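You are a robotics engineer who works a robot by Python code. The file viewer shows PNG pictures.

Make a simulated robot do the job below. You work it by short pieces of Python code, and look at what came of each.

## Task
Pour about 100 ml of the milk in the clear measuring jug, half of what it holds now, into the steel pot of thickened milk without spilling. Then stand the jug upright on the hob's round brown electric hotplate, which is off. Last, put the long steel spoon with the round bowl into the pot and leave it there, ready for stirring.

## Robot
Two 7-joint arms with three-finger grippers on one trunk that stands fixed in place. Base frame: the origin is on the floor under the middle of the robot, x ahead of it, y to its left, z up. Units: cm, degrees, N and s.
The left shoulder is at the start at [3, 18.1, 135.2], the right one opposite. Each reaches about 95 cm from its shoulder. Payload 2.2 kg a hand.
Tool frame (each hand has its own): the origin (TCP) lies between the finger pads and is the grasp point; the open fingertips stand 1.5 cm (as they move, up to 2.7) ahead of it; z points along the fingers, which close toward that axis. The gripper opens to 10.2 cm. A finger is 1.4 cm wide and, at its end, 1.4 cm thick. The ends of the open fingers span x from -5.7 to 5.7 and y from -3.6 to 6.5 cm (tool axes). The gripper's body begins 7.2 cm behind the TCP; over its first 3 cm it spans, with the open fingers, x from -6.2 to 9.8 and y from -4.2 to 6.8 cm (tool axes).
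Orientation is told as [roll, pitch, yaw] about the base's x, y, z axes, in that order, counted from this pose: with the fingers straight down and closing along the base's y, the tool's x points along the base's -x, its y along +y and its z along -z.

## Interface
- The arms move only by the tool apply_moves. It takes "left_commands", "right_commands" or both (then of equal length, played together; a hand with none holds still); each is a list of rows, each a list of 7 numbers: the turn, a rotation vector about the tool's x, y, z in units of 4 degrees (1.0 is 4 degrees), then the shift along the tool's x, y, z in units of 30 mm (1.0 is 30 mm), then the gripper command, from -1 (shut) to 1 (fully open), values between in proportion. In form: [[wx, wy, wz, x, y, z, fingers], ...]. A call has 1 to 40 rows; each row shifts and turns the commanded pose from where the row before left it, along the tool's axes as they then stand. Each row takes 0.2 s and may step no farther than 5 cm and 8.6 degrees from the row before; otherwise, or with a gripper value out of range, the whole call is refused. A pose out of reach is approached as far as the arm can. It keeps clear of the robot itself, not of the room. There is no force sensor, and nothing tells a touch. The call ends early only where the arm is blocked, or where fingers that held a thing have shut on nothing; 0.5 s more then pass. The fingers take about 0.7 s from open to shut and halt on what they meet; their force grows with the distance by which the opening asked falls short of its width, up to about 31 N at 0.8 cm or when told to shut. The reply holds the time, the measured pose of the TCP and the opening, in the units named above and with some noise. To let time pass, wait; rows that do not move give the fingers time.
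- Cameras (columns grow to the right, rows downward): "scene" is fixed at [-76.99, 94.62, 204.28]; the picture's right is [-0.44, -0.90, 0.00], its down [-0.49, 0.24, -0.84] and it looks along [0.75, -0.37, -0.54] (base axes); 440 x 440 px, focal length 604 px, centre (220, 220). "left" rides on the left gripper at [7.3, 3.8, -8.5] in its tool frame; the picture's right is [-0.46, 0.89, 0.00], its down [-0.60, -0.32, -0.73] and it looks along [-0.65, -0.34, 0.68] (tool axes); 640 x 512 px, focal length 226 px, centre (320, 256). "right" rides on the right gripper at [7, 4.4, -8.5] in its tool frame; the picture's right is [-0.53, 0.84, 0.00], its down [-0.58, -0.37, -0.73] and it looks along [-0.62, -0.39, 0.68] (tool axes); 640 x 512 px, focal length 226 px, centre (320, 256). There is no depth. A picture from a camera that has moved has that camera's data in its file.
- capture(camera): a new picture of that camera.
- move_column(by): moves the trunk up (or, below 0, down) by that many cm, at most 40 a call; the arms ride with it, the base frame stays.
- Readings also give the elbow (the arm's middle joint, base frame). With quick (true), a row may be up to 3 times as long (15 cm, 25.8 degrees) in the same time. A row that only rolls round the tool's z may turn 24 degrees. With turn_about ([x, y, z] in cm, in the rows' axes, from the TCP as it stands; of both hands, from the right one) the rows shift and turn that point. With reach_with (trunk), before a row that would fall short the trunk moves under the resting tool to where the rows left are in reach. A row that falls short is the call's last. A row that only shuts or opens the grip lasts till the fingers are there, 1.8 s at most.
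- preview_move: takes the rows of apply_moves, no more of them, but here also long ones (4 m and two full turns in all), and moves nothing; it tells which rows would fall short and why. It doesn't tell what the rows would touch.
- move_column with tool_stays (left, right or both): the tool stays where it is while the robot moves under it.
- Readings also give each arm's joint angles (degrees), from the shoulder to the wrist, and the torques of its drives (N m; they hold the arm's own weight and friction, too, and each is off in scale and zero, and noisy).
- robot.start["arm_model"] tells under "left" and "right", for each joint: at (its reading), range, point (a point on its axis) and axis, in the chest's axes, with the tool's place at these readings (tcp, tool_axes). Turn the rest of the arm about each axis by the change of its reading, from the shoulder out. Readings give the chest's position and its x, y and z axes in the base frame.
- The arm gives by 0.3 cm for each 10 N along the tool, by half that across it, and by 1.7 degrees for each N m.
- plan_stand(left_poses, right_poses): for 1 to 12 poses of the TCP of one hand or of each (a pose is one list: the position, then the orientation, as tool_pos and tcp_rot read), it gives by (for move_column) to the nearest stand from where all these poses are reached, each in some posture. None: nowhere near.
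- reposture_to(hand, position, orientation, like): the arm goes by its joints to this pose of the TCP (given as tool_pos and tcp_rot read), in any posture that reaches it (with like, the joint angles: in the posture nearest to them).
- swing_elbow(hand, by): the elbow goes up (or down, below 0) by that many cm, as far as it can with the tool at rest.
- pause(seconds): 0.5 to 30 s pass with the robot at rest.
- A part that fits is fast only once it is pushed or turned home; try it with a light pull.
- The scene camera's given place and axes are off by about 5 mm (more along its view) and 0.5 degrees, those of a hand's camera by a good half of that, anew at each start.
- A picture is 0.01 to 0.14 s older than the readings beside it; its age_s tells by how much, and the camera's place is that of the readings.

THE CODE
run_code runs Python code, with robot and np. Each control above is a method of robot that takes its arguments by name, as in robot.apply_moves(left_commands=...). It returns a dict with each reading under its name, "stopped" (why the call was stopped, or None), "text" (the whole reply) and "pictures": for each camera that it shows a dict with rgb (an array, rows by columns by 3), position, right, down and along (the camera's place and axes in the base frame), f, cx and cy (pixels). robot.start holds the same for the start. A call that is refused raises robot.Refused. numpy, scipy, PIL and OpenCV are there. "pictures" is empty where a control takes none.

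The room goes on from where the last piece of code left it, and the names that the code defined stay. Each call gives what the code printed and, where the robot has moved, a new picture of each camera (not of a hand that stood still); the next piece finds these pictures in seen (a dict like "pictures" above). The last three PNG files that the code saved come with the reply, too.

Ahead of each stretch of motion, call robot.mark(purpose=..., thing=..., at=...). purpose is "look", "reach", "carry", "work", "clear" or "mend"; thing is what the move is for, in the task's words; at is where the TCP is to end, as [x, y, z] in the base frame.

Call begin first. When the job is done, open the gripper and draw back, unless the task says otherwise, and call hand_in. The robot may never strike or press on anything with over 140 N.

Request:
begin()

```text
The code runs in /workdir/runs/start0.
time_s: 0.0
left_tool_pos: [18.84, 58.03, 128.55]
left_tcp_rot: [0.0, 0.0, 0.0]
left_width: 10.0
left_joint angles: [63.8, -11.3, 15.0, 105.4, -10.9, 53.2, -58.6]
left_joint torques: [-1.17, -14.73, -11.84, -7.94, -0.23, -0.01, -0.27]
left_elbow: [3.49, 31.73, 169.5]
right_tool_pos: [49.47, -2.49, 132.41]
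right_tcp_rot: [0.0, 0.0, 0.0]
right_width: 9.97
right_joint angles: [-25.0, 18.0, 19.7, 86.7, -20.0, 65.6, 34.9]
right_joint torques: [-5.87, -14.52, -13.4, -7.68, 0.1, 0.02, -0.07]
right_elbow: [21.4, -20.79, 166.79]
trunk travel left (down, up): [-43.6, 10.4]
chest position: [0.36, 0.17, 135.08]
chest axes: [[1.0, 0.0, -0.002], [0.0, 1.0, -0.0014], [0.002, 0.0014, 1.0]]
at 0 s; pictures: scene, right, left
```

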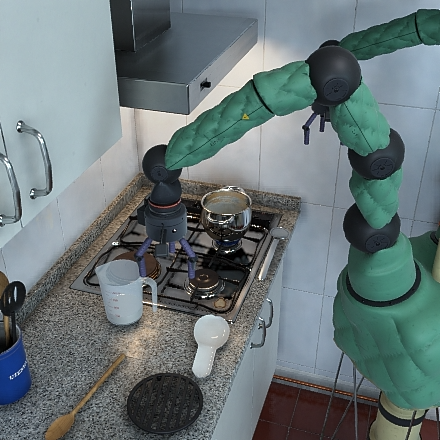

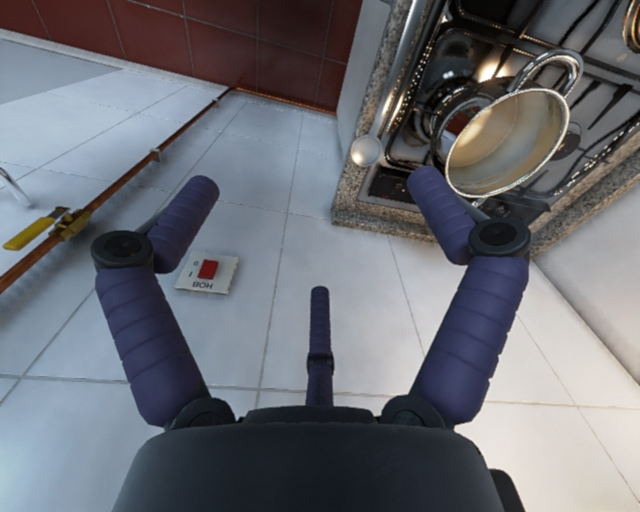

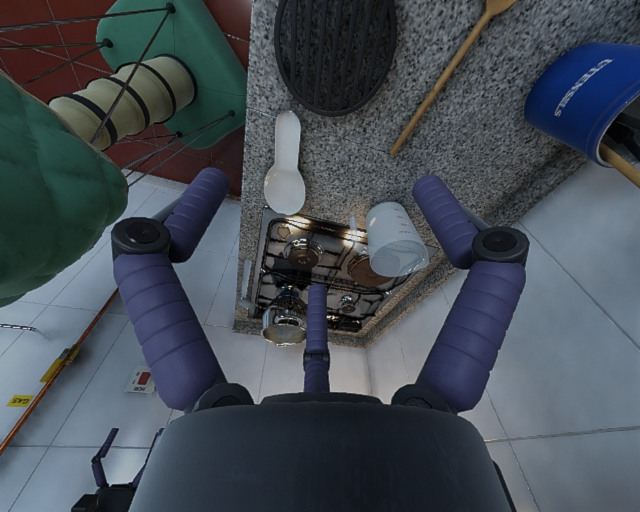

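```python
from PIL import Image
import json
print(robot.start.keys())
P=robot.start['pictures']
for k,v in P.items():
    print(k,{a:b for a,b in v.items() if a!='rgb'})
print(robot.start['arm_model'])
def crop(p,box,s,name):
    im=Image.fromarray(p['rgb']).crop(box); im=im.resize((im.width*s,im.height*s),Image.BICUBIC); im.save(name)
crop(P['scene'],(60,160,310,400),4,'a.png')
crop(P['right'],(320,0,640,256),4,'b.png')
crop(P['left'],(220,160,460,360),5,'c.png')
```

```text
dict_keys(['stopped', 'text', 'time_s', 'left_tool_pos', 'left_tcp_rot', 'left_width', 'left_joint angles', 'left_joint torques', 'left_elbow', 'right_tool_pos', 'right_tcp_rot', 'right_width', 'right_joint angles', 'right_joint torques', 'right_elbow', 'trunk travel left (down, up)', 'chest position', 'chest axes', 'pictures', 'arm_model'])
scene {'position': array([-76.99,  94.62, 204.28]), 'right': array([-0.4446, -0.8957,  0.    ]), 'down': array([-0.4851,  0.2408, -0.8406]), 'along': array([ 0.753 , -0.3737, -0.5416]), 'f': 604.4, 'cx': 220.0, 'cy': 220.0, 'age_s': 0.054}
right {'position': array([ 42.44,   2.04, 141.04]), 'right': array([ 0.536 ,  0.8442, -0.0014]), 'down': array([ 0.5766, -0.3649,  0.731 ]), 'along': array([ 0.6166, -0.3927, -0.6823]), 'f': 225.9, 'cx': 320.0, 'cy': 256.0, 'age_s': 0.024}
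left {'position': array([ 11.65,  61.79, 137.11]), 'right': array([ 4.651e-01,  8.853e-01, -6.000e-04]), 'down': array([ 0.6045, -0.317 ,  0.7308]), 'along': array([ 0.6468, -0.3402, -0.6826]), 'f': 225.9, 'cx': 320.0, 'cy': 256.0, 'age_s': 0.025}
{'left': {'at': [63.75, -11.26, 14.99, 105.35, -10.86, 53.24, -58.6], 'range': [[-129.0, 129.0], [-84.0, 118.0], [-26.0, 95.0], [2.0, 147.0], [-164.0, 164.0], [-115.0, 115.0], [-172.0, 172.0]], 'point': [[2.76, 12.21, -15.58], [2.73, 17.93, 0.17], [1.07, 21.12, 18.54], [3.26, 31.64, 34.33], [8.44, 41.49, 30.74], [18.29, 57.59, 16.73], [18.31, 57.6, 9.73]], 'axis': [[-0.0019, 0.3416, 0.9399], [-0.8966, 0.4156, -0.1529], [-0.8966, 0.4156, -0.1529], [-0.8966, 0.4156, -0.1529], [-0.4192, -0.685, 0.5959], [-0.8536, 0.521, -0.0015], [-0.003, -0.0019, 1.0]], 'slides': [False, False, False, False, False, False, False], 'tcp': [18.35, 57.63, -6.12], 'tool_axes': [[-1.0, -0.0001, -0.003], [-0.0001, 1.0, 0.0019], [0.003, 0.0019, -1.0]]}, 'right': {'at': [-24.97, 18.05, 19.72, 86.73, -19.96, 65.57, 34.92], 'range': [[-129.0, 129.0], [-84.0, 118.0], [-26.0, 95.0], [2.0, 147.0], [-164.0, 164.0], [-115.0, 115.0], [-172.0, 172.0]], 'point': [[2.76, -12.55, -15.61], [2.73, -18.32, 0.11], [7.95, -22.15, 17.68], [21.04, -20.71, 31.52], [31.26, -15.16, 30.24], [48.84, -2.91, 20.59], [48.86, -2.89, 13.59]], 'axis': [[0.0019, 0.3442, -0.9389], [-0.4227, 0.8511, 0.3112], [-0.4227, 0.8511, 0.3112], [-0.4227, 0.8511, 0.3112], [0.748, 0.5216, -0.4104], [-0.572, 0.8203, -0.0001], [0.0029, 0.002, -1.0]], 'slides': [False, False, False, False, False, False, False], 'tcp': [48.9, -2.86, -2.26], 'tool_axes': [[-1.0, 0.0005, -0.0029], [0.0005, 1.0, 0.002], [0.0029, 0.002, -1.0]]}}
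at 0 s; pictures: a.png, b.png, c.png
```

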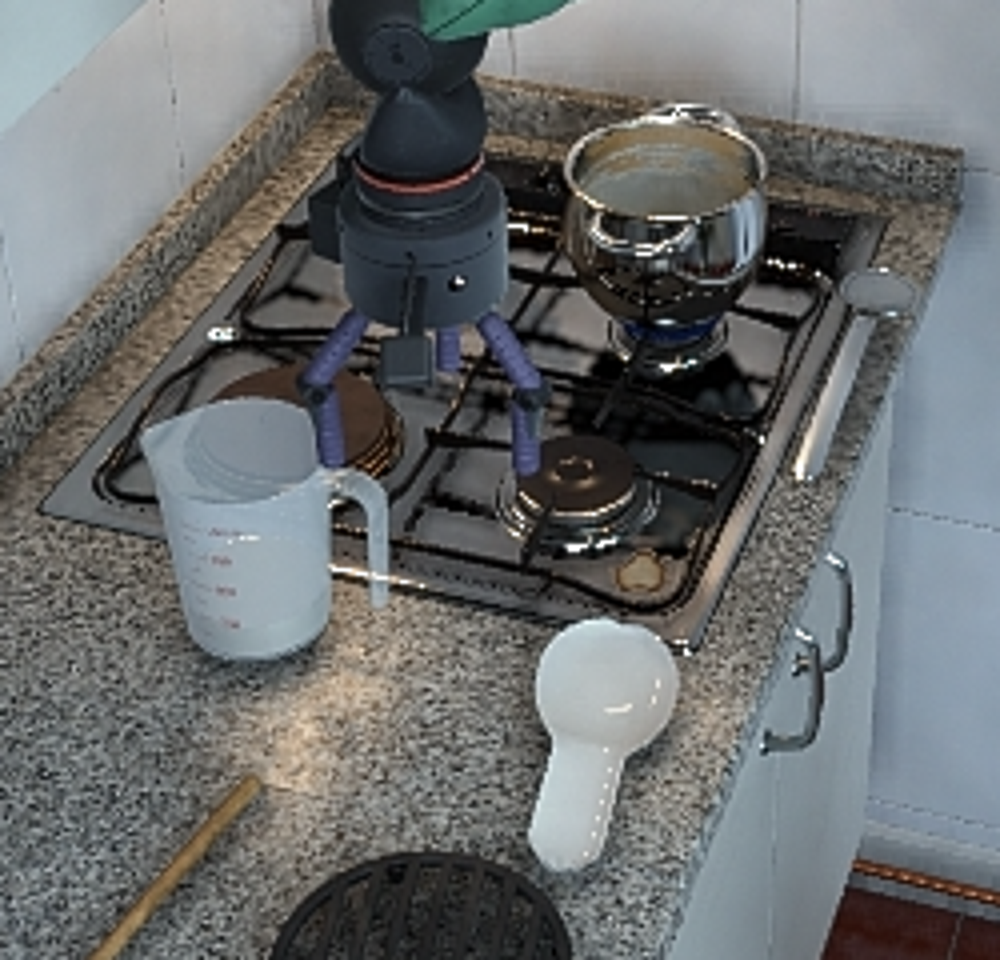

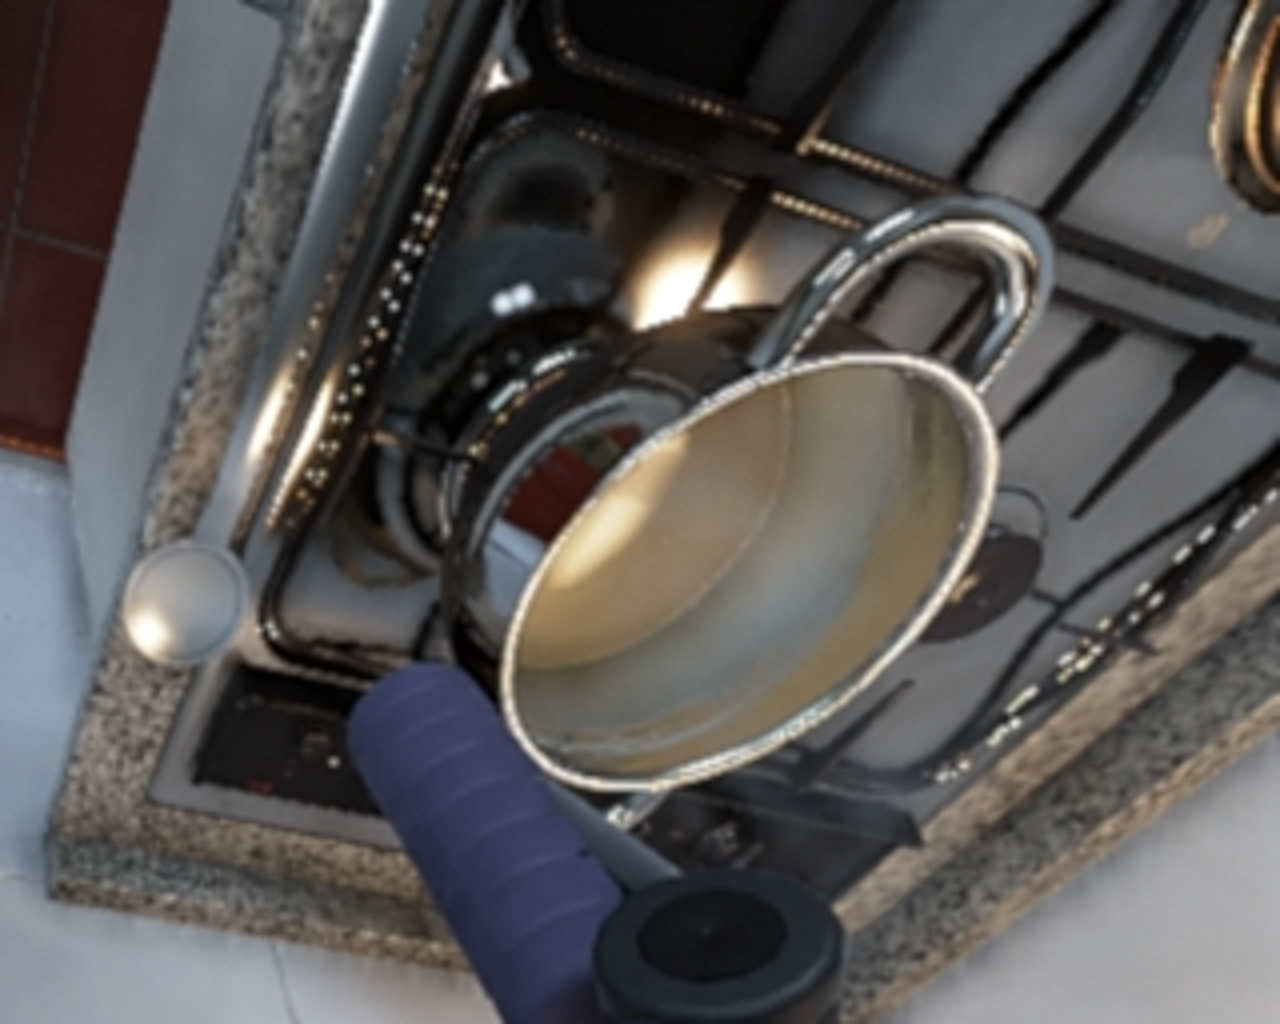

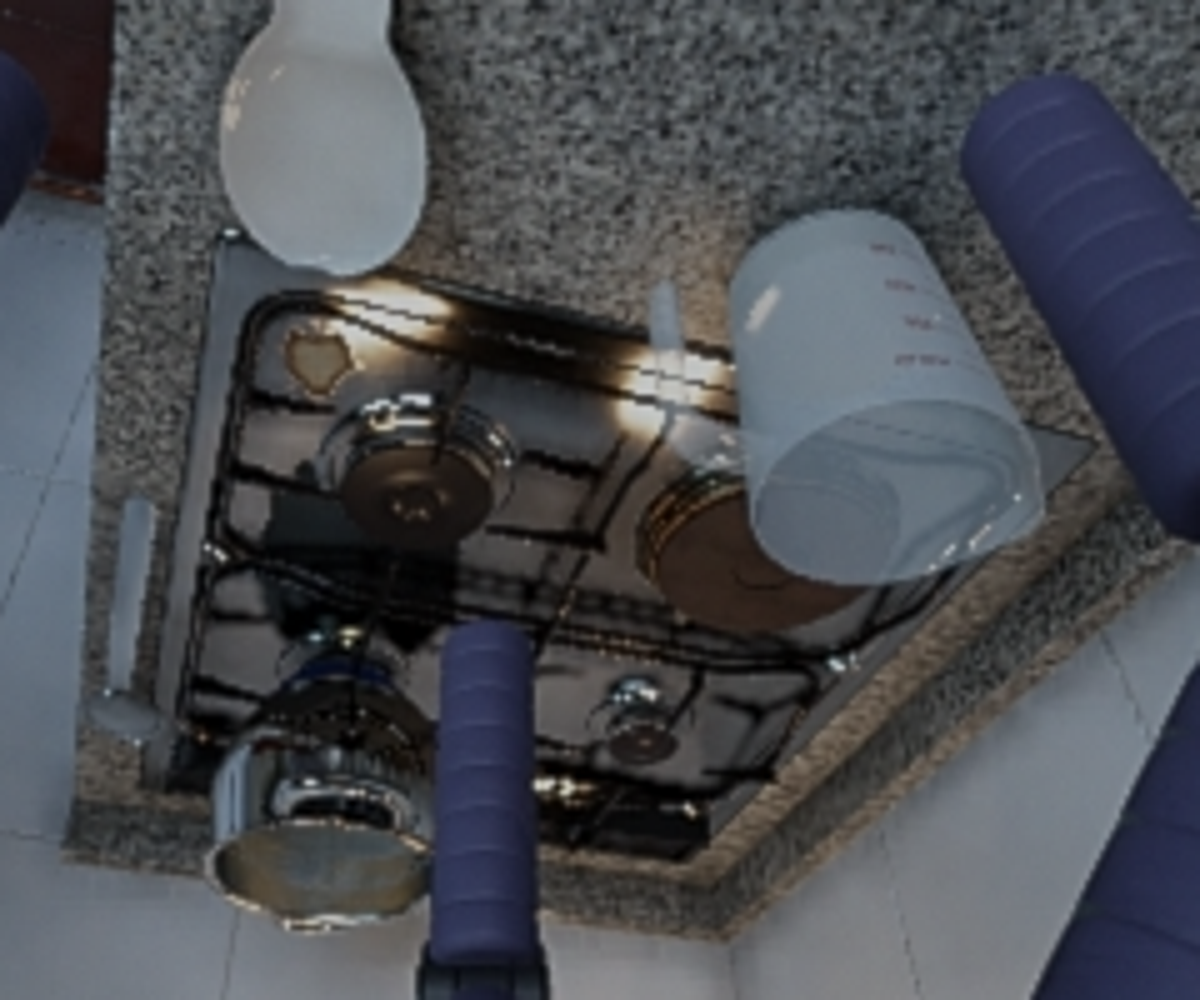

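```python
import cv2
from scipy.spatial.transform import Rotation as Rot
from scipy.optimize import least_squares
def avgcap(cam,n=6):
    ps=[robot.capture(camera=cam)['pictures'][cam] for i in range(n)]
    p=dict(ps[-1]); p['rgb']=np.mean([q['rgb'].astype(float) for q in ps],0).round().astype(np.uint8)
    for k in ['position','right','down','along']: p[k]=np.mean([q[k] for q in ps],0)
    return p
def ray(p,u,v):
    d=np.array(p['along'])+np.array(p['right'])*(u-p['cx'])/p['f']+np.array(p['down'])*(v-p['cy'])/p['f']
    return np.array(p['position']),d/np.linalg.norm(d)
def proj(p,X):
    d=np.atleast_2d(X)-p['position']; z=d@p['along']
    return np.stack([p['cx']+p['f']*(d@p['right'])/z,p['cy']+p['f']*(d@p['down'])/z],1)
def tri(*obs):
    A=np.zeros((3,3));b=np.zeros(3);R=[]
    for p,u,v in obs:
        o,d=ray(p,u,v);M=np.eye(3)-np.outer(d,d);A+=M;b+=M@o;R.append((o,M))
    X=np.linalg.solve(A,b)
    return X.round(2),[round(float(np.linalg.norm(M@(X-o))),2) for o,M in R]
def onz(p,u,v,z):
    o,d=ray(p,u,v);return (o+d*(z-o[2])/d[2]).round(2)
S0=avgcap('scene');L0=avgcap('left');R0=avgcap('right')
def gcrop(p,box,s,name,pts=None,gamma=1.0,step=10,grid=True):
    im=Image.fromarray(p['rgb']).crop(box); im=np.array(im.resize((im.width*s,im.height*s),Image.BICUBIC))
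    im=(255*(im/255.)**gamma).astype(np.uint8).copy()
    if grid:
      for u in range((box[0]//step+1)*step,box[2],step):
        x=int((u-box[0])*s); cv2.line(im,(x,0),(x,8),(255,255,0),1); cv2.putText(im,str(u),(x-12,20),0,0.4,(255,255,0),1)
        for v in range((box[1]//step+1)*step,box[3],step):
            cv2.circle(im,(x,int((v-box[1])*s)),1,(255,255,0),-1)
      for v in range((box[1]//step+1)*step,box[3],step):
        y=int((v-box[1])*s); cv2.putText(im,str(v),(2,y+4),0,0.4,(255,255,0),1)
    if pts is not None:
        for q in proj(p,pts):
            if abs(q).max()<1e4: cv2.circle(im,(int((q[0]-box[0])*s),int((q[1]-box[1])*s)),1,(255,0,0),-1)
    Image.fromarray(im).save(name)
gcrop(S0,(80,235,180,335),10,'a.png')
gcrop(L0,(335,190,440,295),10,'b.png',gamma=0.7)
gcrop(S0,(190,175,305,290),9,'c.png')
```

```text
at 0 s; pictures: a.png, b.png, c.png
```

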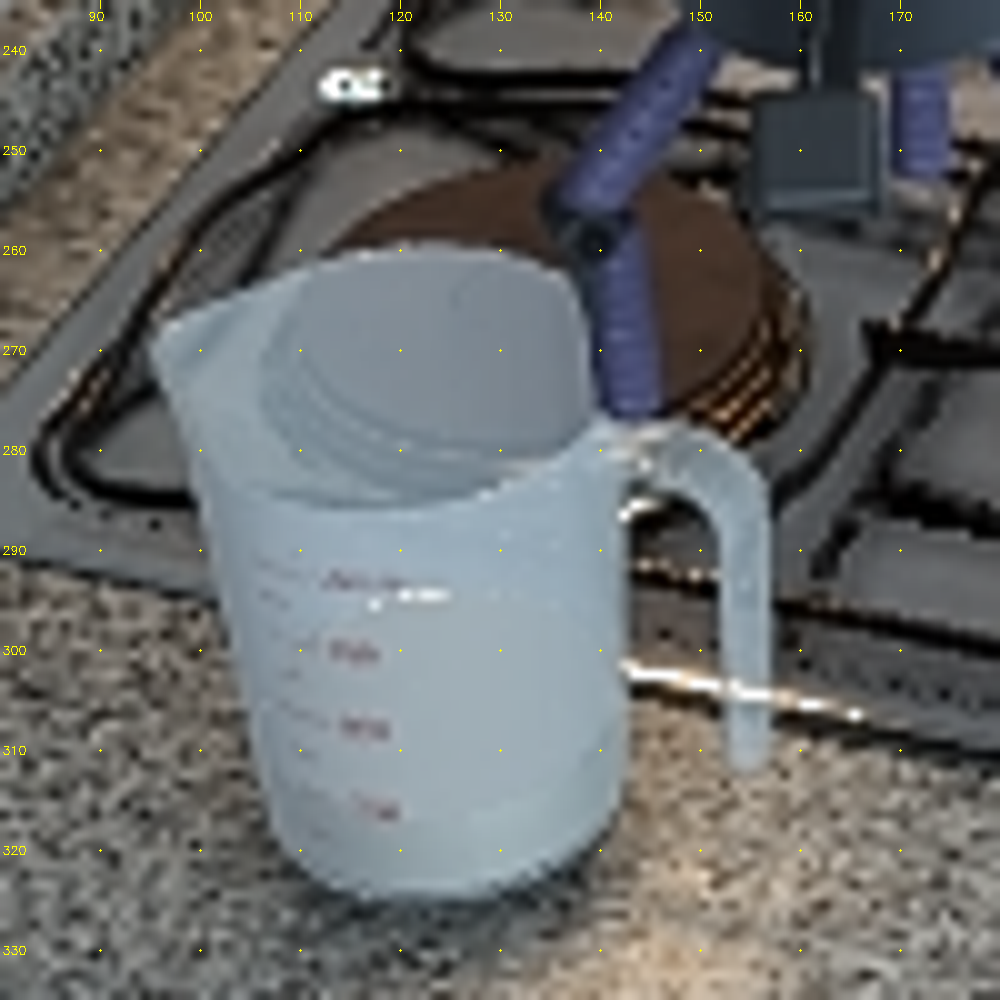

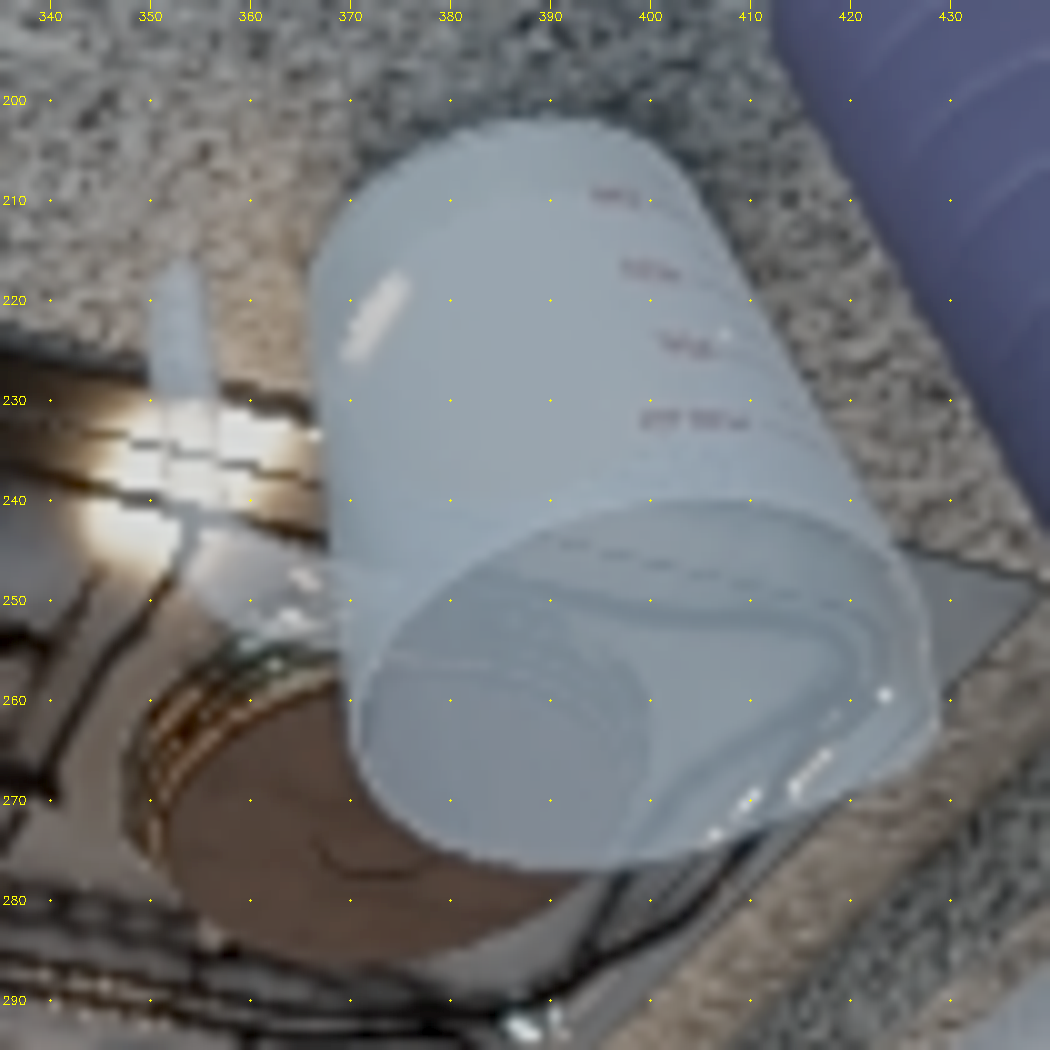

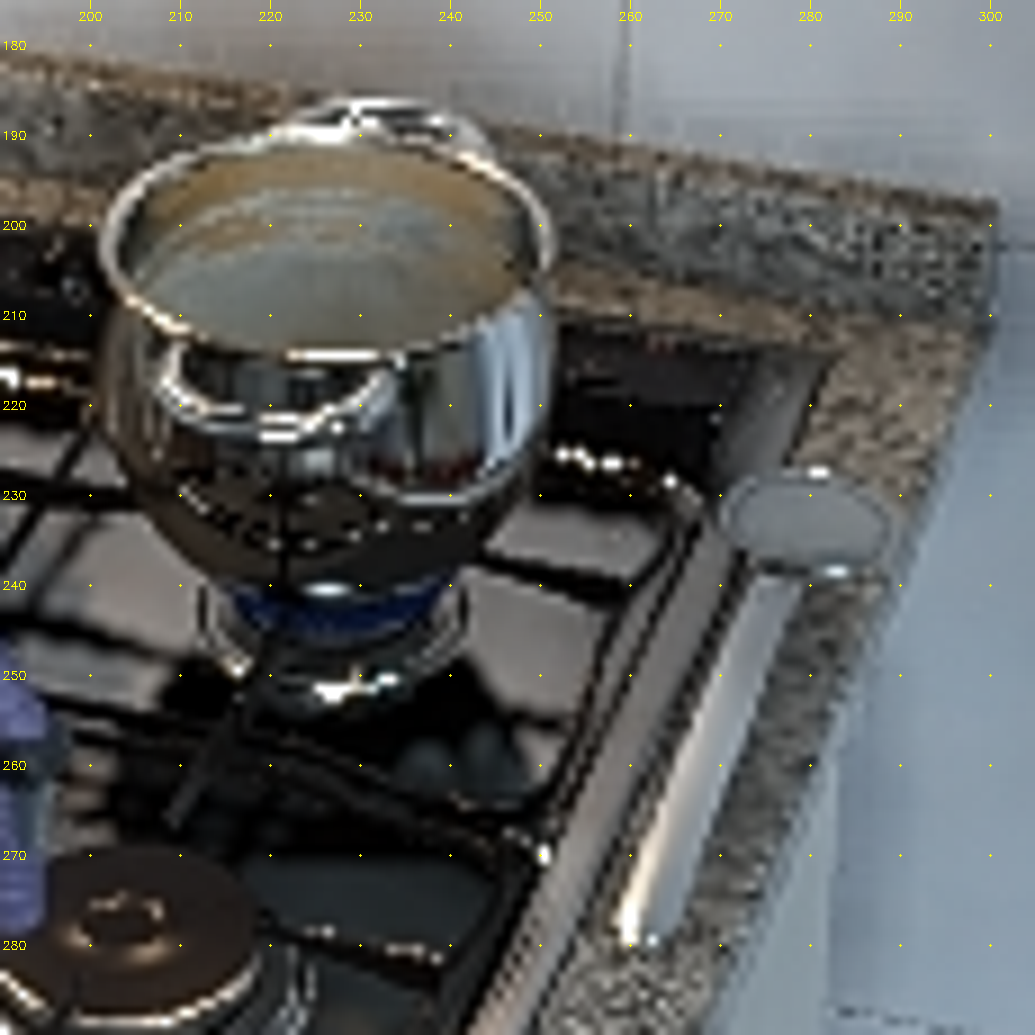

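```python
gcrop(L0,(225,195,345,355),7,'a.png',gamma=0.7)
gcrop(R0,(320,0,470,240),5,'b.png',gamma=0.8)
gcrop(R0,(420,30,600,220),6,'c.png',gamma=0.8)
print('spout',tri((S0,95,269),(L0,429,263)))
print('handle end',tri((S0,155,312),(L0,353,216)))
print('400 ml',tri((S0,116,293),(L0,404.5,232)))
print('100 ml',tri((S0,118,316),(L0,396.7,209.7)))
print('200 ml',tri((S0,116.5,307.7),(L0,400,217)))
print('300 ml',tri((S0,115.5,300.2),(L0,403.6,224.5)))
print('burner',tri((S0,203.5,277),(L0,303.3,261)))
print('hob corner',tri((S0,70,288),(L0,439.5,249)))
print('wood spoon end',tri((S0,123.5,355.5),(L0,392,153.5)))
```

```text
spout (array([ 59.7 ,  65.98, 101.14]), [0.26, 0.26])
handle end (array([47.63, 52.99, 89.3 ]), [0.36, 0.36])
400 ml (array([50.83, 63.05, 97.68]), [0.03, 0.03])
100 ml (array([50.62, 63.27, 89.51]), [0.05, 0.05])
200 ml (array([50.7 , 63.37, 92.53]), [0.07, 0.07])
300 ml (array([50.71, 63.46, 95.35]), [0.03, 0.03])
burner (array([51.2 , 36.05, 94.3 ]), [0.7, 0.7])
hob corner (array([73.46, 71.57, 86.57]), [0.5, 0.5])
wood spoon end (array([37.34, 66.17, 87.39]), [0.22, 0.22])
at 0 s; pictures: a.png, b.png, c.png
```

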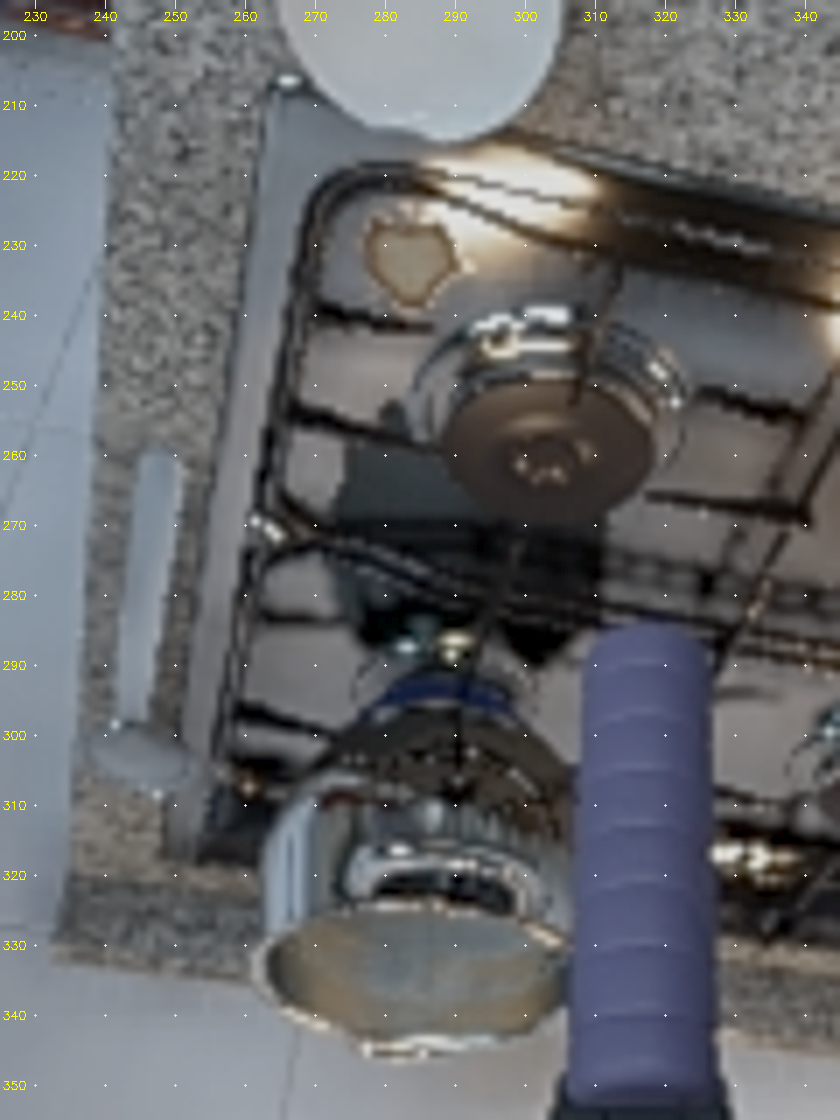

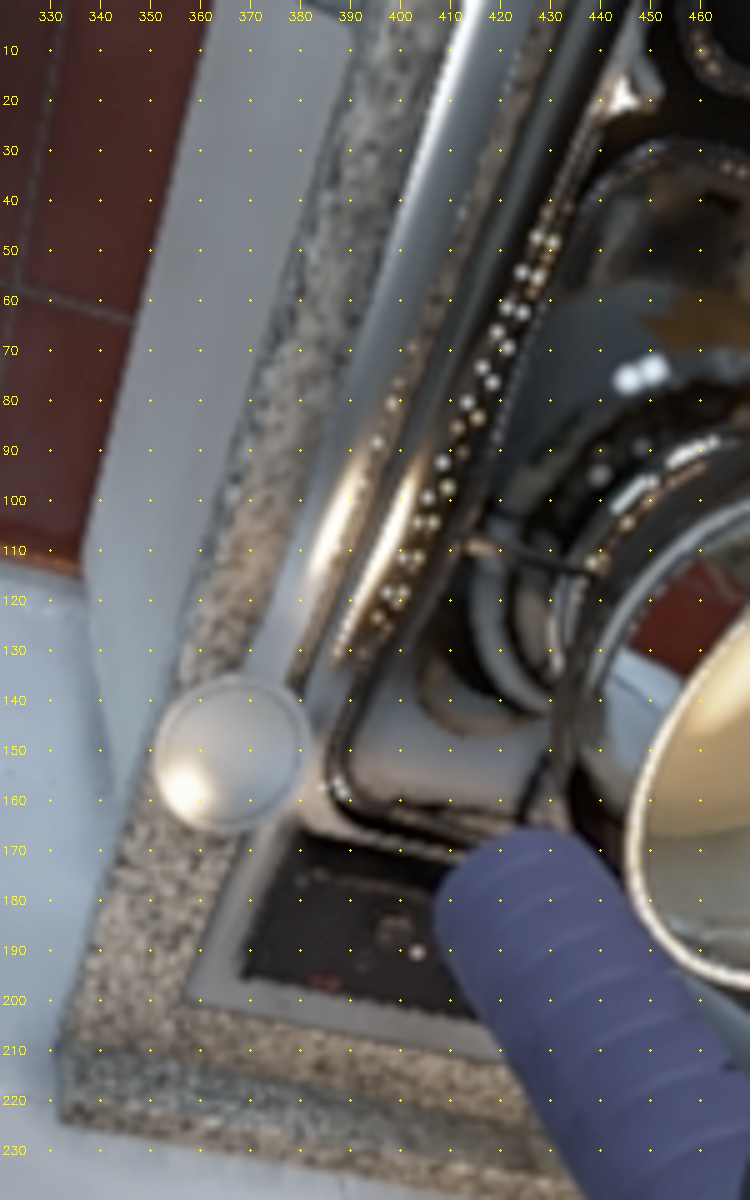

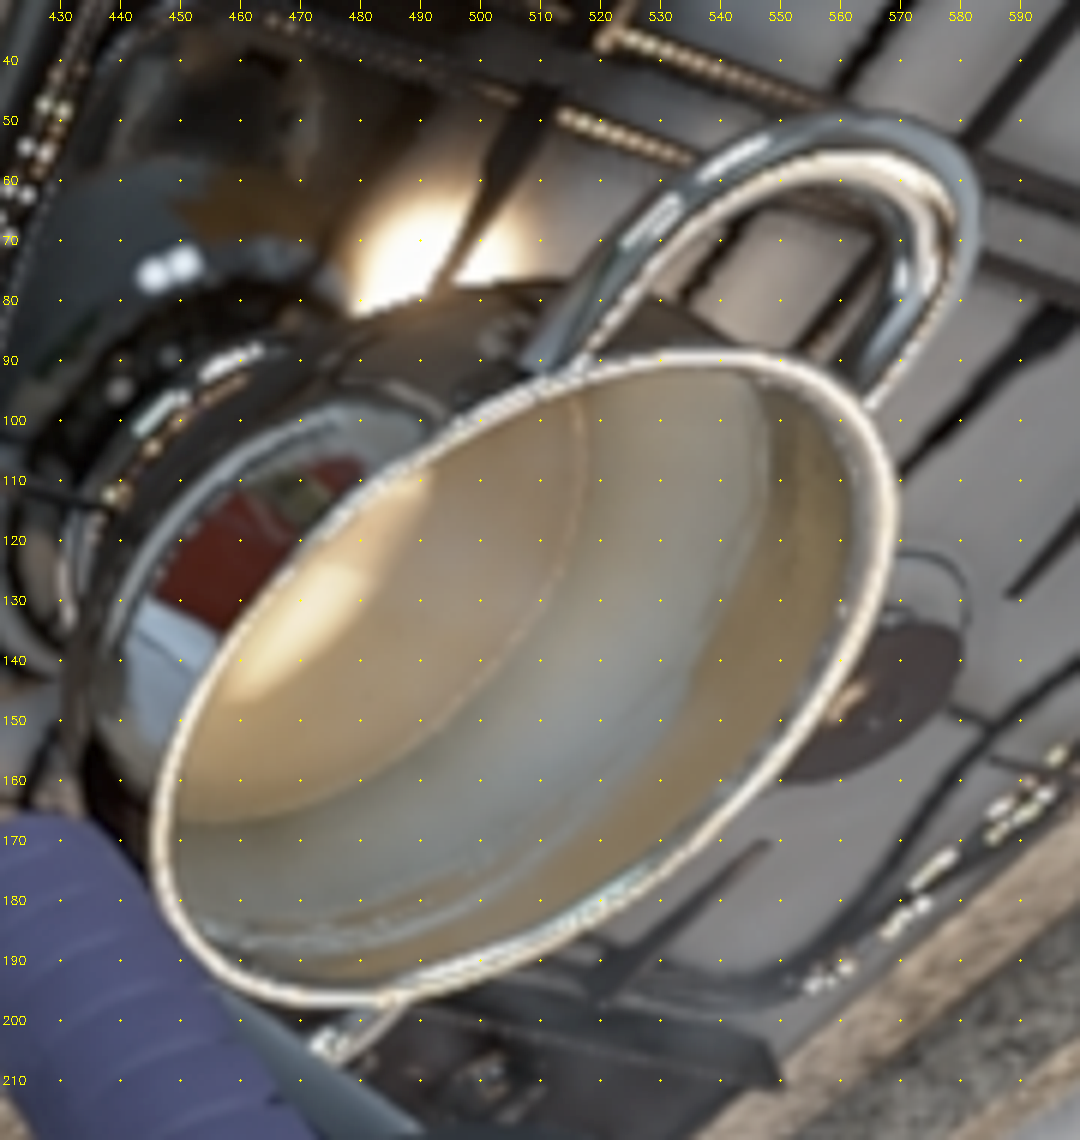

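```python
def fitcirc(obs,x0,fixz=None):
    def res(x):
        z=x[2] if fixz is None else fixz
        r=[]
        for p,pts in obs:
            for u,v in pts:
                o,d=ray(p,u,v);X=o+d*(z-o[2])/d[2]
                r.append(np.hypot(X[0]-x[0],X[1]-x[1])-x[3])
        return r
    s=least_squares(res,x0);return s.x.round(2),np.std(s.fun).round(2)
potR=[(446.5,170),(450,150),(460,134.5),(480,113),(500,99),(520,91.5),(540,89.5),(560,96),(568,115),(562,138),(550,156),(530,175),(510,186.5),(490,194),(475,196.5),(460,193),(450,184)]
potS=[(202,202),(210,193),(226,190),(240,192.3),(251,202),(245,210),(227,214.3),(210,211.5)]
potL=[(262,333),(270,326),(287,324),(300,327.5),(270,341),(285,344),(300,342)]
print('pot',fitcirc([(R0,potR),(S0,potS),(L0,potL)],[60,10,105,8]))
print('pot RL',fitcirc([(R0,potR),(L0,potL)],[60,10,105,8]))
print('pot RS',fitcirc([(R0,potR),(S0,potS)],[60,10,105,8]))
print('bowl',tri((S0,279.5,233),(L0,245,303.5),(R0,366.5,150.5)))
print('bowl SR',tri((S0,279.5,233),(R0,366.5,150.5)))
print('bowl LR',tri((L0,245,303.5),(R0,366.5,150.5)))
print('hob far corner',tri((S0,283,214),(L0,248.5,318),(R0,357.5,200)))
print('splash corner',tri((S0,301,197),(L0,232.5,332.5),(R0,331.5,224.5)))
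print('counter corner',tri((S0,300,211.5),(L0,235,320),(R0,332,208.5)))
print('handle end',tri((S0,262,280),(L0,247.5,258.7)))
print('hob near corner',tri((S0,231.5,323),(L0,265,205.5)))
jugS=[(110,261.2),(120,259.3),(130,260.3),(137,263.5),(139,277),(133,282),(125,285),(115,285.8),(105,284)]
jugL=[(370.5,263),(374,254),(380,248),(390,242.7),(400,240.3),(410,240),(420,242.7),(426,249),(410,273),(400,276.3),(390,277),(380,275),(373,270)]
print('jug rim',fitcirc([(S0,jugS),(L0,jugL)],[55,60,101,5]))
jbS=[(107,318),(111,322.5),(120,325),(130,324.2),(138,320),(142,315)]
jbL=[(366,217),(370,209.5),(380,203.3),(390,201.5),(398,203),(403,207)]
print('jug base',fitcirc([(S0,jbS),(L0,jbL)],[55,60,87,5]))
hpS=[(114,258.5),(120,254.5),(130,251),(148,254),(154,259),(156,265),(151,273),(130,280.3),(120,278.7),(112,274),(109.5,267)]
hpL=[(352.5,273),(355,267),(360,262),(368,258.3),(356,281.5),(364,285.5),(373,286.3),(382,284),(392,278.5),(400,265),(397,257.5)]
print('hotplate',fitcirc([(S0,hpS),(L0,hpL[:-2])],[65,50,90,7]))
```

```text
pot (array([ 69.97,  18.38, 105.08,   7.84]), np.float64(0.6))
pot RL (array([ 69.76,  18.01, 105.36,   7.82]), np.float64(0.24))
pot RS (array([ 70.75,  18.63, 104.1 ,   8.06]), np.float64(0.32))
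bowl (array([65.89,  0.26, 89.99]), [0.92, 0.66, 0.87])
bowl SR (array([66.35,  0.09, 88.87]), [0.76, 0.76])
bowl LR (array([ 6.563e+01, -9.000e-02,  9.042e+01]), [0.59, 0.59])
hob far corner (array([76.41, -7.21, 89.57]), [0.65, 0.55, 0.58])
splash corner (array([ 76.66, -15.  ,  94.37]), [0.96, 0.53, 1.0])
counter corner (array([ 75.41, -14.09,  89.31]), [0.9, 0.56, 0.85])
handle end (array([45.58, 19.57, 91.18]), [0.5, 0.5])
hob near corner (array([33.38, 35.8 , 90.49]), [0.64, 0.64])
jug rim (array([58.06, 59.64, 98.92,  6.63]), np.float64(0.43))
jug base (array([54.54, 60.03, 86.58,  5.48]), np.float64(0.2))
hotplate (array([74.31, 50.59, 87.64,  7.8 ]), np.float64(0.59))
at 0 s; pictures: none, as the robot has not moved
```

```python
def ortho(p,z,x0,x1,y0,y1,res=0.1):
    xs=np.arange(x0,x1,res);ys=np.arange(y1,y0,-res)
    X,Y=np.meshgrid(xs,ys);q=proj(p,np.stack([X.ravel(),Y.ravel(),np.full(X.size,z)],1)).astype(np.float32)-0.5
    return cv2.remap(p['rgb'],q[:,0].reshape(X.shape),q[:,1].reshape(X.shape),cv2.INTER_CUBIC)
a=ortho(S0,89,-10,110,-20,100,0.125);b=ortho(L0,89,-10,110,-20,100,0.125);c=ortho(R0,89,-10,110,-20,100,0.125)
Image.fromarray(a).save('a.png');Image.fromarray(b).save('b.png');Image.fromarray(c).save('c.png')
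```

```text
at 0 s; pictures: a.png, b.png, c.png
```

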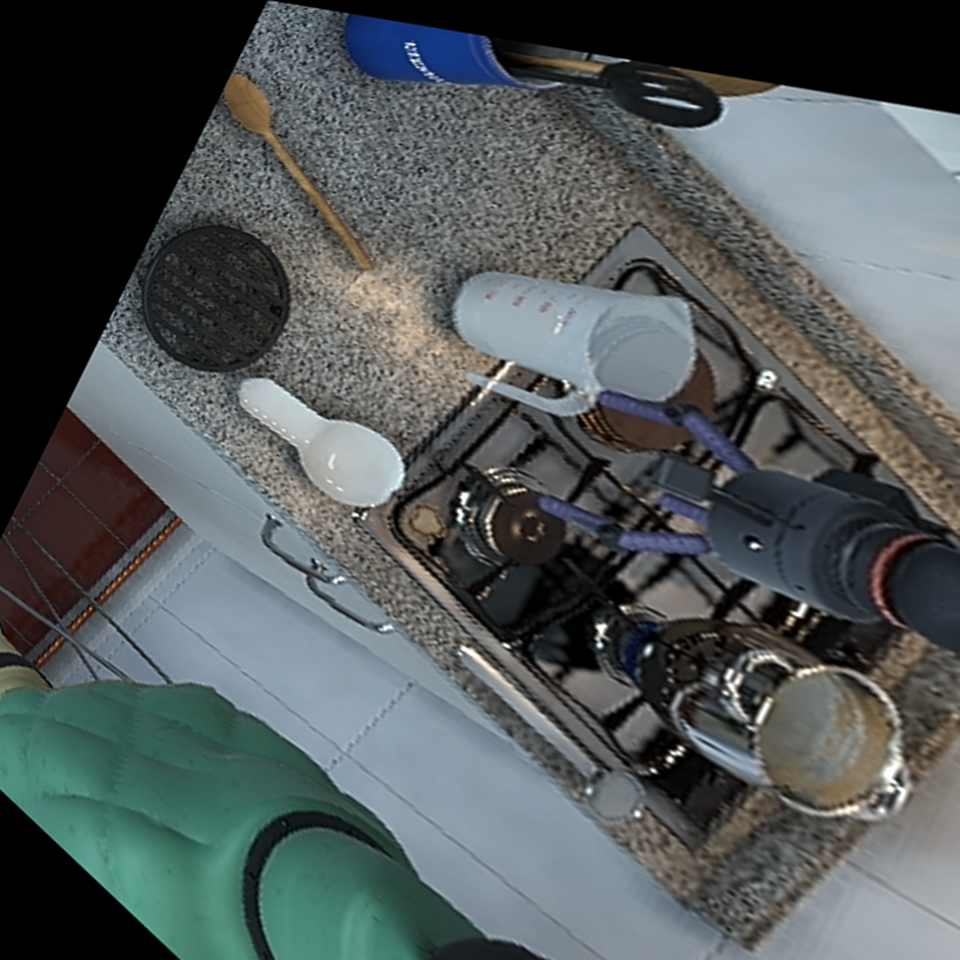

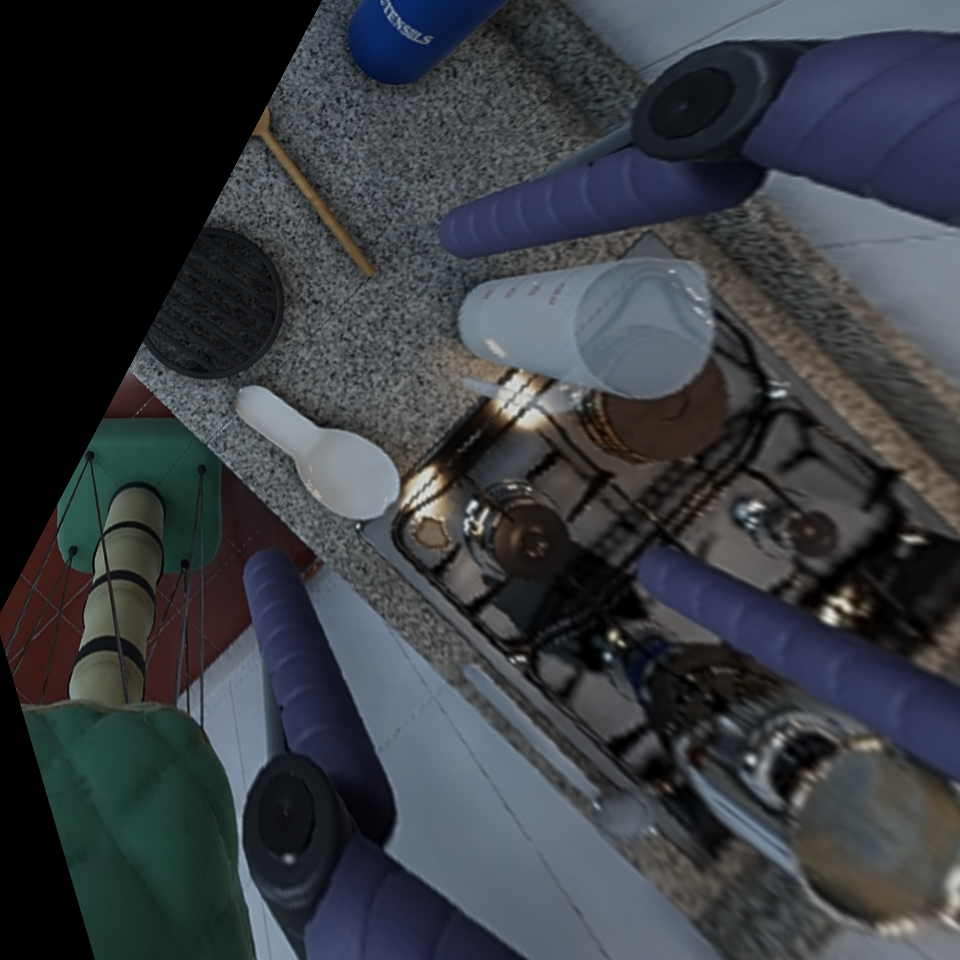

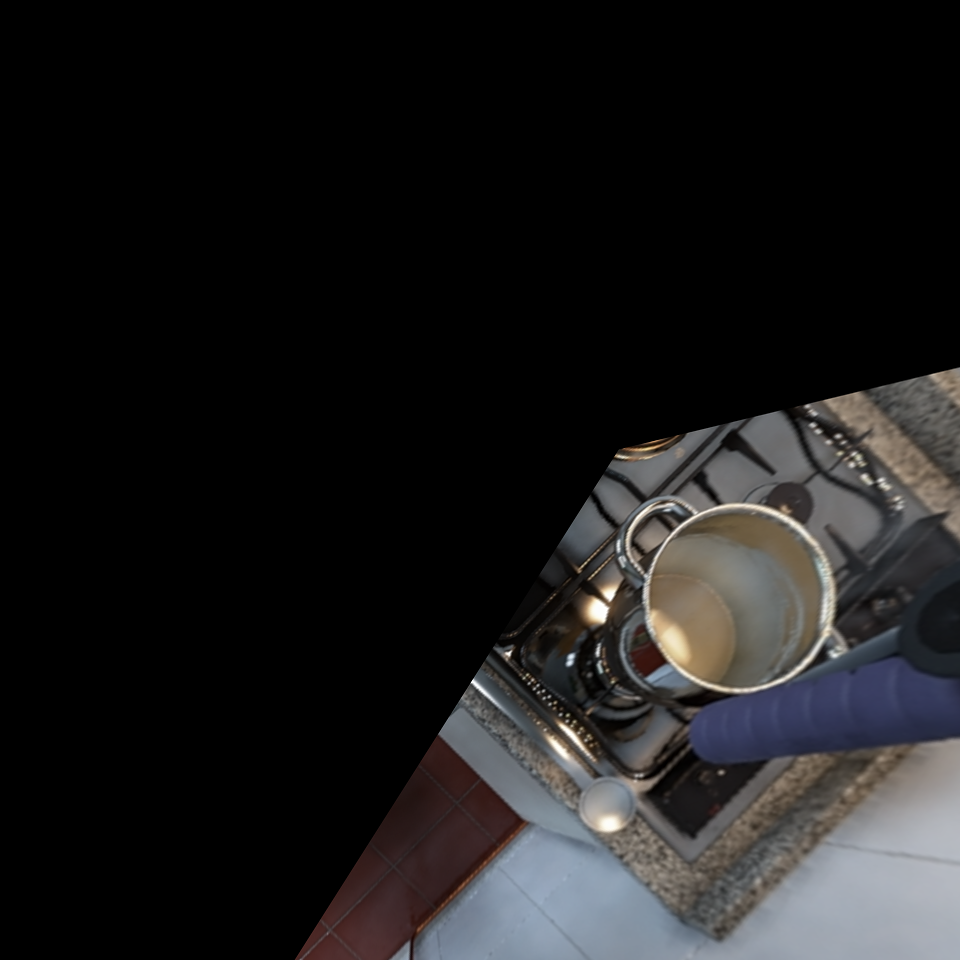

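```python
def hp(im):
    g=cv2.cvtColor(im,cv2.COLOR_RGB2GRAY).astype(np.float32);g=np.log(g+10)
    return cv2.GaussianBlur(g,(0,0),1.5)-cv2.GaussianBlur(g,(0,0),8)
def match(pa,pb,z,centers,half=2.5,srch=3,res=0.1,thr=0.55):
    out=[]
    for x,y in centers:
        A=hp(ortho(pa,z,x-half,x+half-1e-6,y-half+1e-6,y+half,res));B=hp(ortho(pb,z,x-half-srch,x+half+srch-1e-6,y-half-srch+1e-6,y+half+srch,res))
        if A.std()<0.02: continue
        m=cv2.matchTemplate(B,A,cv2.TM_CCOEFF_NORMED);_,mx,_,l=cv2.minMaxLoc(m)
        if mx<thr or min(l)==0 or l[0]==m.shape[1]-1 or l[1]==m.shape[0]-1: continue
        i,j=l
        di=0.5*(m[j,i-1]-m[j,i+1])/(m[j,i-1]-2*mx+m[j,i+1]);dj=0.5*(m[j-1,i]-m[j+1,i])/(m[j-1,i]-2*mx+m[j+1,i])
        dx=(i+di)*res-srch;dy=-((j+dj)*res-srch)
        out.append((x,y,dx,dy,mx,proj(pa,[x,y,z])[0],proj(pb,[x+dx,y+dy,z])[0]))
    return out
cs=[(x,y) for x in np.arange(10,70,4) for y in np.arange(20,100,4)]
mSL=match(S0,L0,89,cs,thr=0.6)
for m in mSL: print(np.round(m[:5],2))
```

```text
[10.   40.    0.9  -0.19  0.75]
[10.   72.   -2.39  0.2   1.  ]
[ 1.4e+01  5.2e+01  3.0e-02 -1.1e+00  8.4e-01]
[ 1.4e+01  5.6e+01 -4.0e-02 -1.2e+00  7.2e-01]
[14.   76.   -2.9   2.9   0.86]
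[14.   80.   -1.89  0.91  1.  ]
[18.   48.    0.1  -1.2   0.79]
[ 1.8e+01  5.2e+01  4.0e-02 -1.0e+00  6.9e-01]
[18.   88.   -2.4  -0.67  0.9 ]
[22.   44.    0.19 -1.3   0.73]
[22.   48.   -0.05 -1.37  0.74]
[22.   52.   -0.55 -1.03  0.63]
[22.   72.    0.26 -0.89  0.88]
[22.   76.    0.27 -0.82  0.94]
[22.   96.   -2.4  -2.08  0.93]
[26.   44.   -0.08 -1.54  0.69]
[26.   48.   -2.44  0.27  0.89]
[ 2.60e+01  5.20e+01  1.00e-02 -1.42e+00  7.70e-01]
[26.   68.    0.32 -0.94  0.63]
[26.   72.    0.35 -0.89  0.9 ]
[26.   76.    0.31 -0.84  0.91]
[26.   80.    0.33 -0.79  0.9 ]
[26.   84.    0.33 -0.73  0.67]
[30.   40.   -0.21 -1.53  0.78]
[30.   48.   -0.97 -0.91  0.8 ]
[30.   52.    0.37 -1.22  0.84]
[30.   56.    0.38 -1.18  0.91]
[30.   60.    0.38 -1.11  0.88]
[30.   64.    0.39 -1.04  0.91]
[30.   68.    0.42 -0.96  0.89]
[30.   72.    0.39 -0.96  0.87]
[30.   76.    0.4  -0.88  0.87]
[30.   80.    0.45 -0.78  0.88]
[30.   84.    0.48 -0.72  0.94]
[30.   88.    0.49 -0.64  0.94]
[30.   92.    0.5  -0.58  0.92]
[34.   20.    1.43  2.25  0.63]
[34.   28.    0.43 -1.57  0.66]
[34.   32.    0.35 -1.52  0.82]
[34.   36.    0.38 -1.55  0.78]
[34.   48.    0.29 -1.33  0.83]
[34.   52.    0.45 -1.24  0.89]
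[34.   56.    0.47 -1.19  0.91]
[34.   60.    0.45 -1.14  0.9 ]
[34.   64.    0.48 -1.07  0.75]
[34.   68.    0.51 -1.    0.7 ]
[34.   72.    0.51 -0.95  0.78]
[34.   76.    0.53 -0.86  0.87]
[34.   80.    0.54 -0.8   0.93]
[34.   84.    0.55 -0.72  0.92]
[34.   88.    0.57 -0.67  0.91]
[34.   92.    0.58 -0.59  0.92]
[38.   28.    0.44 -1.61  0.8 ]
[38.   32.    0.42 -1.56  0.81]
[38.   36.    0.39 -1.55  0.65]
[38.   44.   -0.66 -1.16  0.76]
[38.   48.    0.36 -1.59  0.62]
[38.   52.    0.54 -1.26  0.89]
[38.   56.    0.55 -1.19  0.85]
[38.   60.    0.56 -1.14  0.81]
[38.   64.    0.57 -1.09  0.74]
[38.   68.    0.62 -1.01  0.79]
[38.   72.    0.61 -0.94  0.89]
[38.   76.    0.63 -0.88  0.91]
[38.   80.    0.62 -0.82  0.92]
[38.   84.    0.63 -0.73  0.92]
[38.   88.    0.63 -0.64  0.84]
[38.   92.    0.68 -0.62  0.83]
[42.   24.    0.55 -1.65  0.77]
[42.   32.    0.91 -2.23  0.64]
[42.   36.    0.51 -1.55  0.76]
[42.   40.   -0.54 -2.17  0.73]
[42.   44.   -0.5  -2.48  0.6 ]
[42.   48.    0.57 -1.34  0.7 ]
[42.   52.    0.61 -1.28  0.9 ]
[42.   56.    0.61 -1.23  0.7 ]
[42.   60.    0.68 -1.16  0.66]
[42.   64.    0.68 -1.09  0.84]
[42.   68.    0.67 -1.02  0.87]
[42.   72.    0.67 -0.98  0.8 ]
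[42.   76.    0.7  -0.89  0.92]
[42.   80.    0.71 -0.82  0.93]
[42.   84.    0.74 -0.74  0.89]
[42.   88.    0.76 -0.67  0.73]
[46.   20.    0.7  -1.78  0.63]
[46.   24.   -0.73 -0.43  0.84]
[46.   40.   -0.79 -2.3   0.62]
[4.6e+01 5.2e+01 2.3e+00 3.0e-02 6.0e-01]
[46.   56.    0.7  -1.21  0.81]
[46.   60.    0.7  -1.19  0.92]
[46.   64.    0.72 -1.11  0.89]
[46.   68.    0.75 -1.07  0.63]
[46.   76.    0.75 -0.89  0.74]
[46.   80.    0.81 -0.84  0.88]
[46.   84.    0.83 -0.77  0.89]
[50.   20.    0.9  -2.1   0.82]
[50.   24.    0.54 -1.67  0.61]
[50.   28.   -0.46 -2.63  0.68]
[50.   52.    1.31 -1.1   0.69]
[50.   56.    0.88 -1.32  0.82]
[50.   64.    0.78 -1.    0.87]
[50.   68.    0.83 -1.07  0.7 ]
[50.   80.    0.9  -0.87  0.87]
[50.   84.    0.93 -0.79  0.9 ]
[50.   88.    0.95 -0.71  0.67]
[54.   20.    0.78 -1.93  0.61]
[54.   28.    0.36 -1.8   0.62]
[54.   32.   -0.16 -1.77  0.61]
[54.   44.    2.33 -1.33  0.8 ]
[54.   48.    2.31  0.53  0.69]
[54.   56.    1.43 -0.93  0.8 ]
[54.   60.    2.05  1.41  0.69]
[54.   80.    1.03 -0.87  0.71]
[54.   84.    1.06 -0.82  0.84]
[58.   24.    1.18 -1.6   0.67]
[58.   32.    0.16 -2.04  0.61]
[58.   44.    1.48 -1.93  0.85]
[58.   84.    1.13 -0.84  0.87]
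[62.   36.    0.61 -1.43  0.69]
[62.   40.    0.89 -1.22  0.89]
[62.   44.    0.89 -1.51  0.86]
[62.   56.   -1.81  2.68  0.82]
[62.   60.   -1.68  2.77  0.7 ]
[66.   28.    1.72 -1.18  0.75]
[66.   40.    0.72 -1.39  0.79]
[66.   44.    0.77 -1.48  0.72]
[66.   52.   -1.62  0.07  0.63]
[66.   56.   -1.97  2.12  0.6 ]
at 0 s; pictures: none, as the robot has not moved
```

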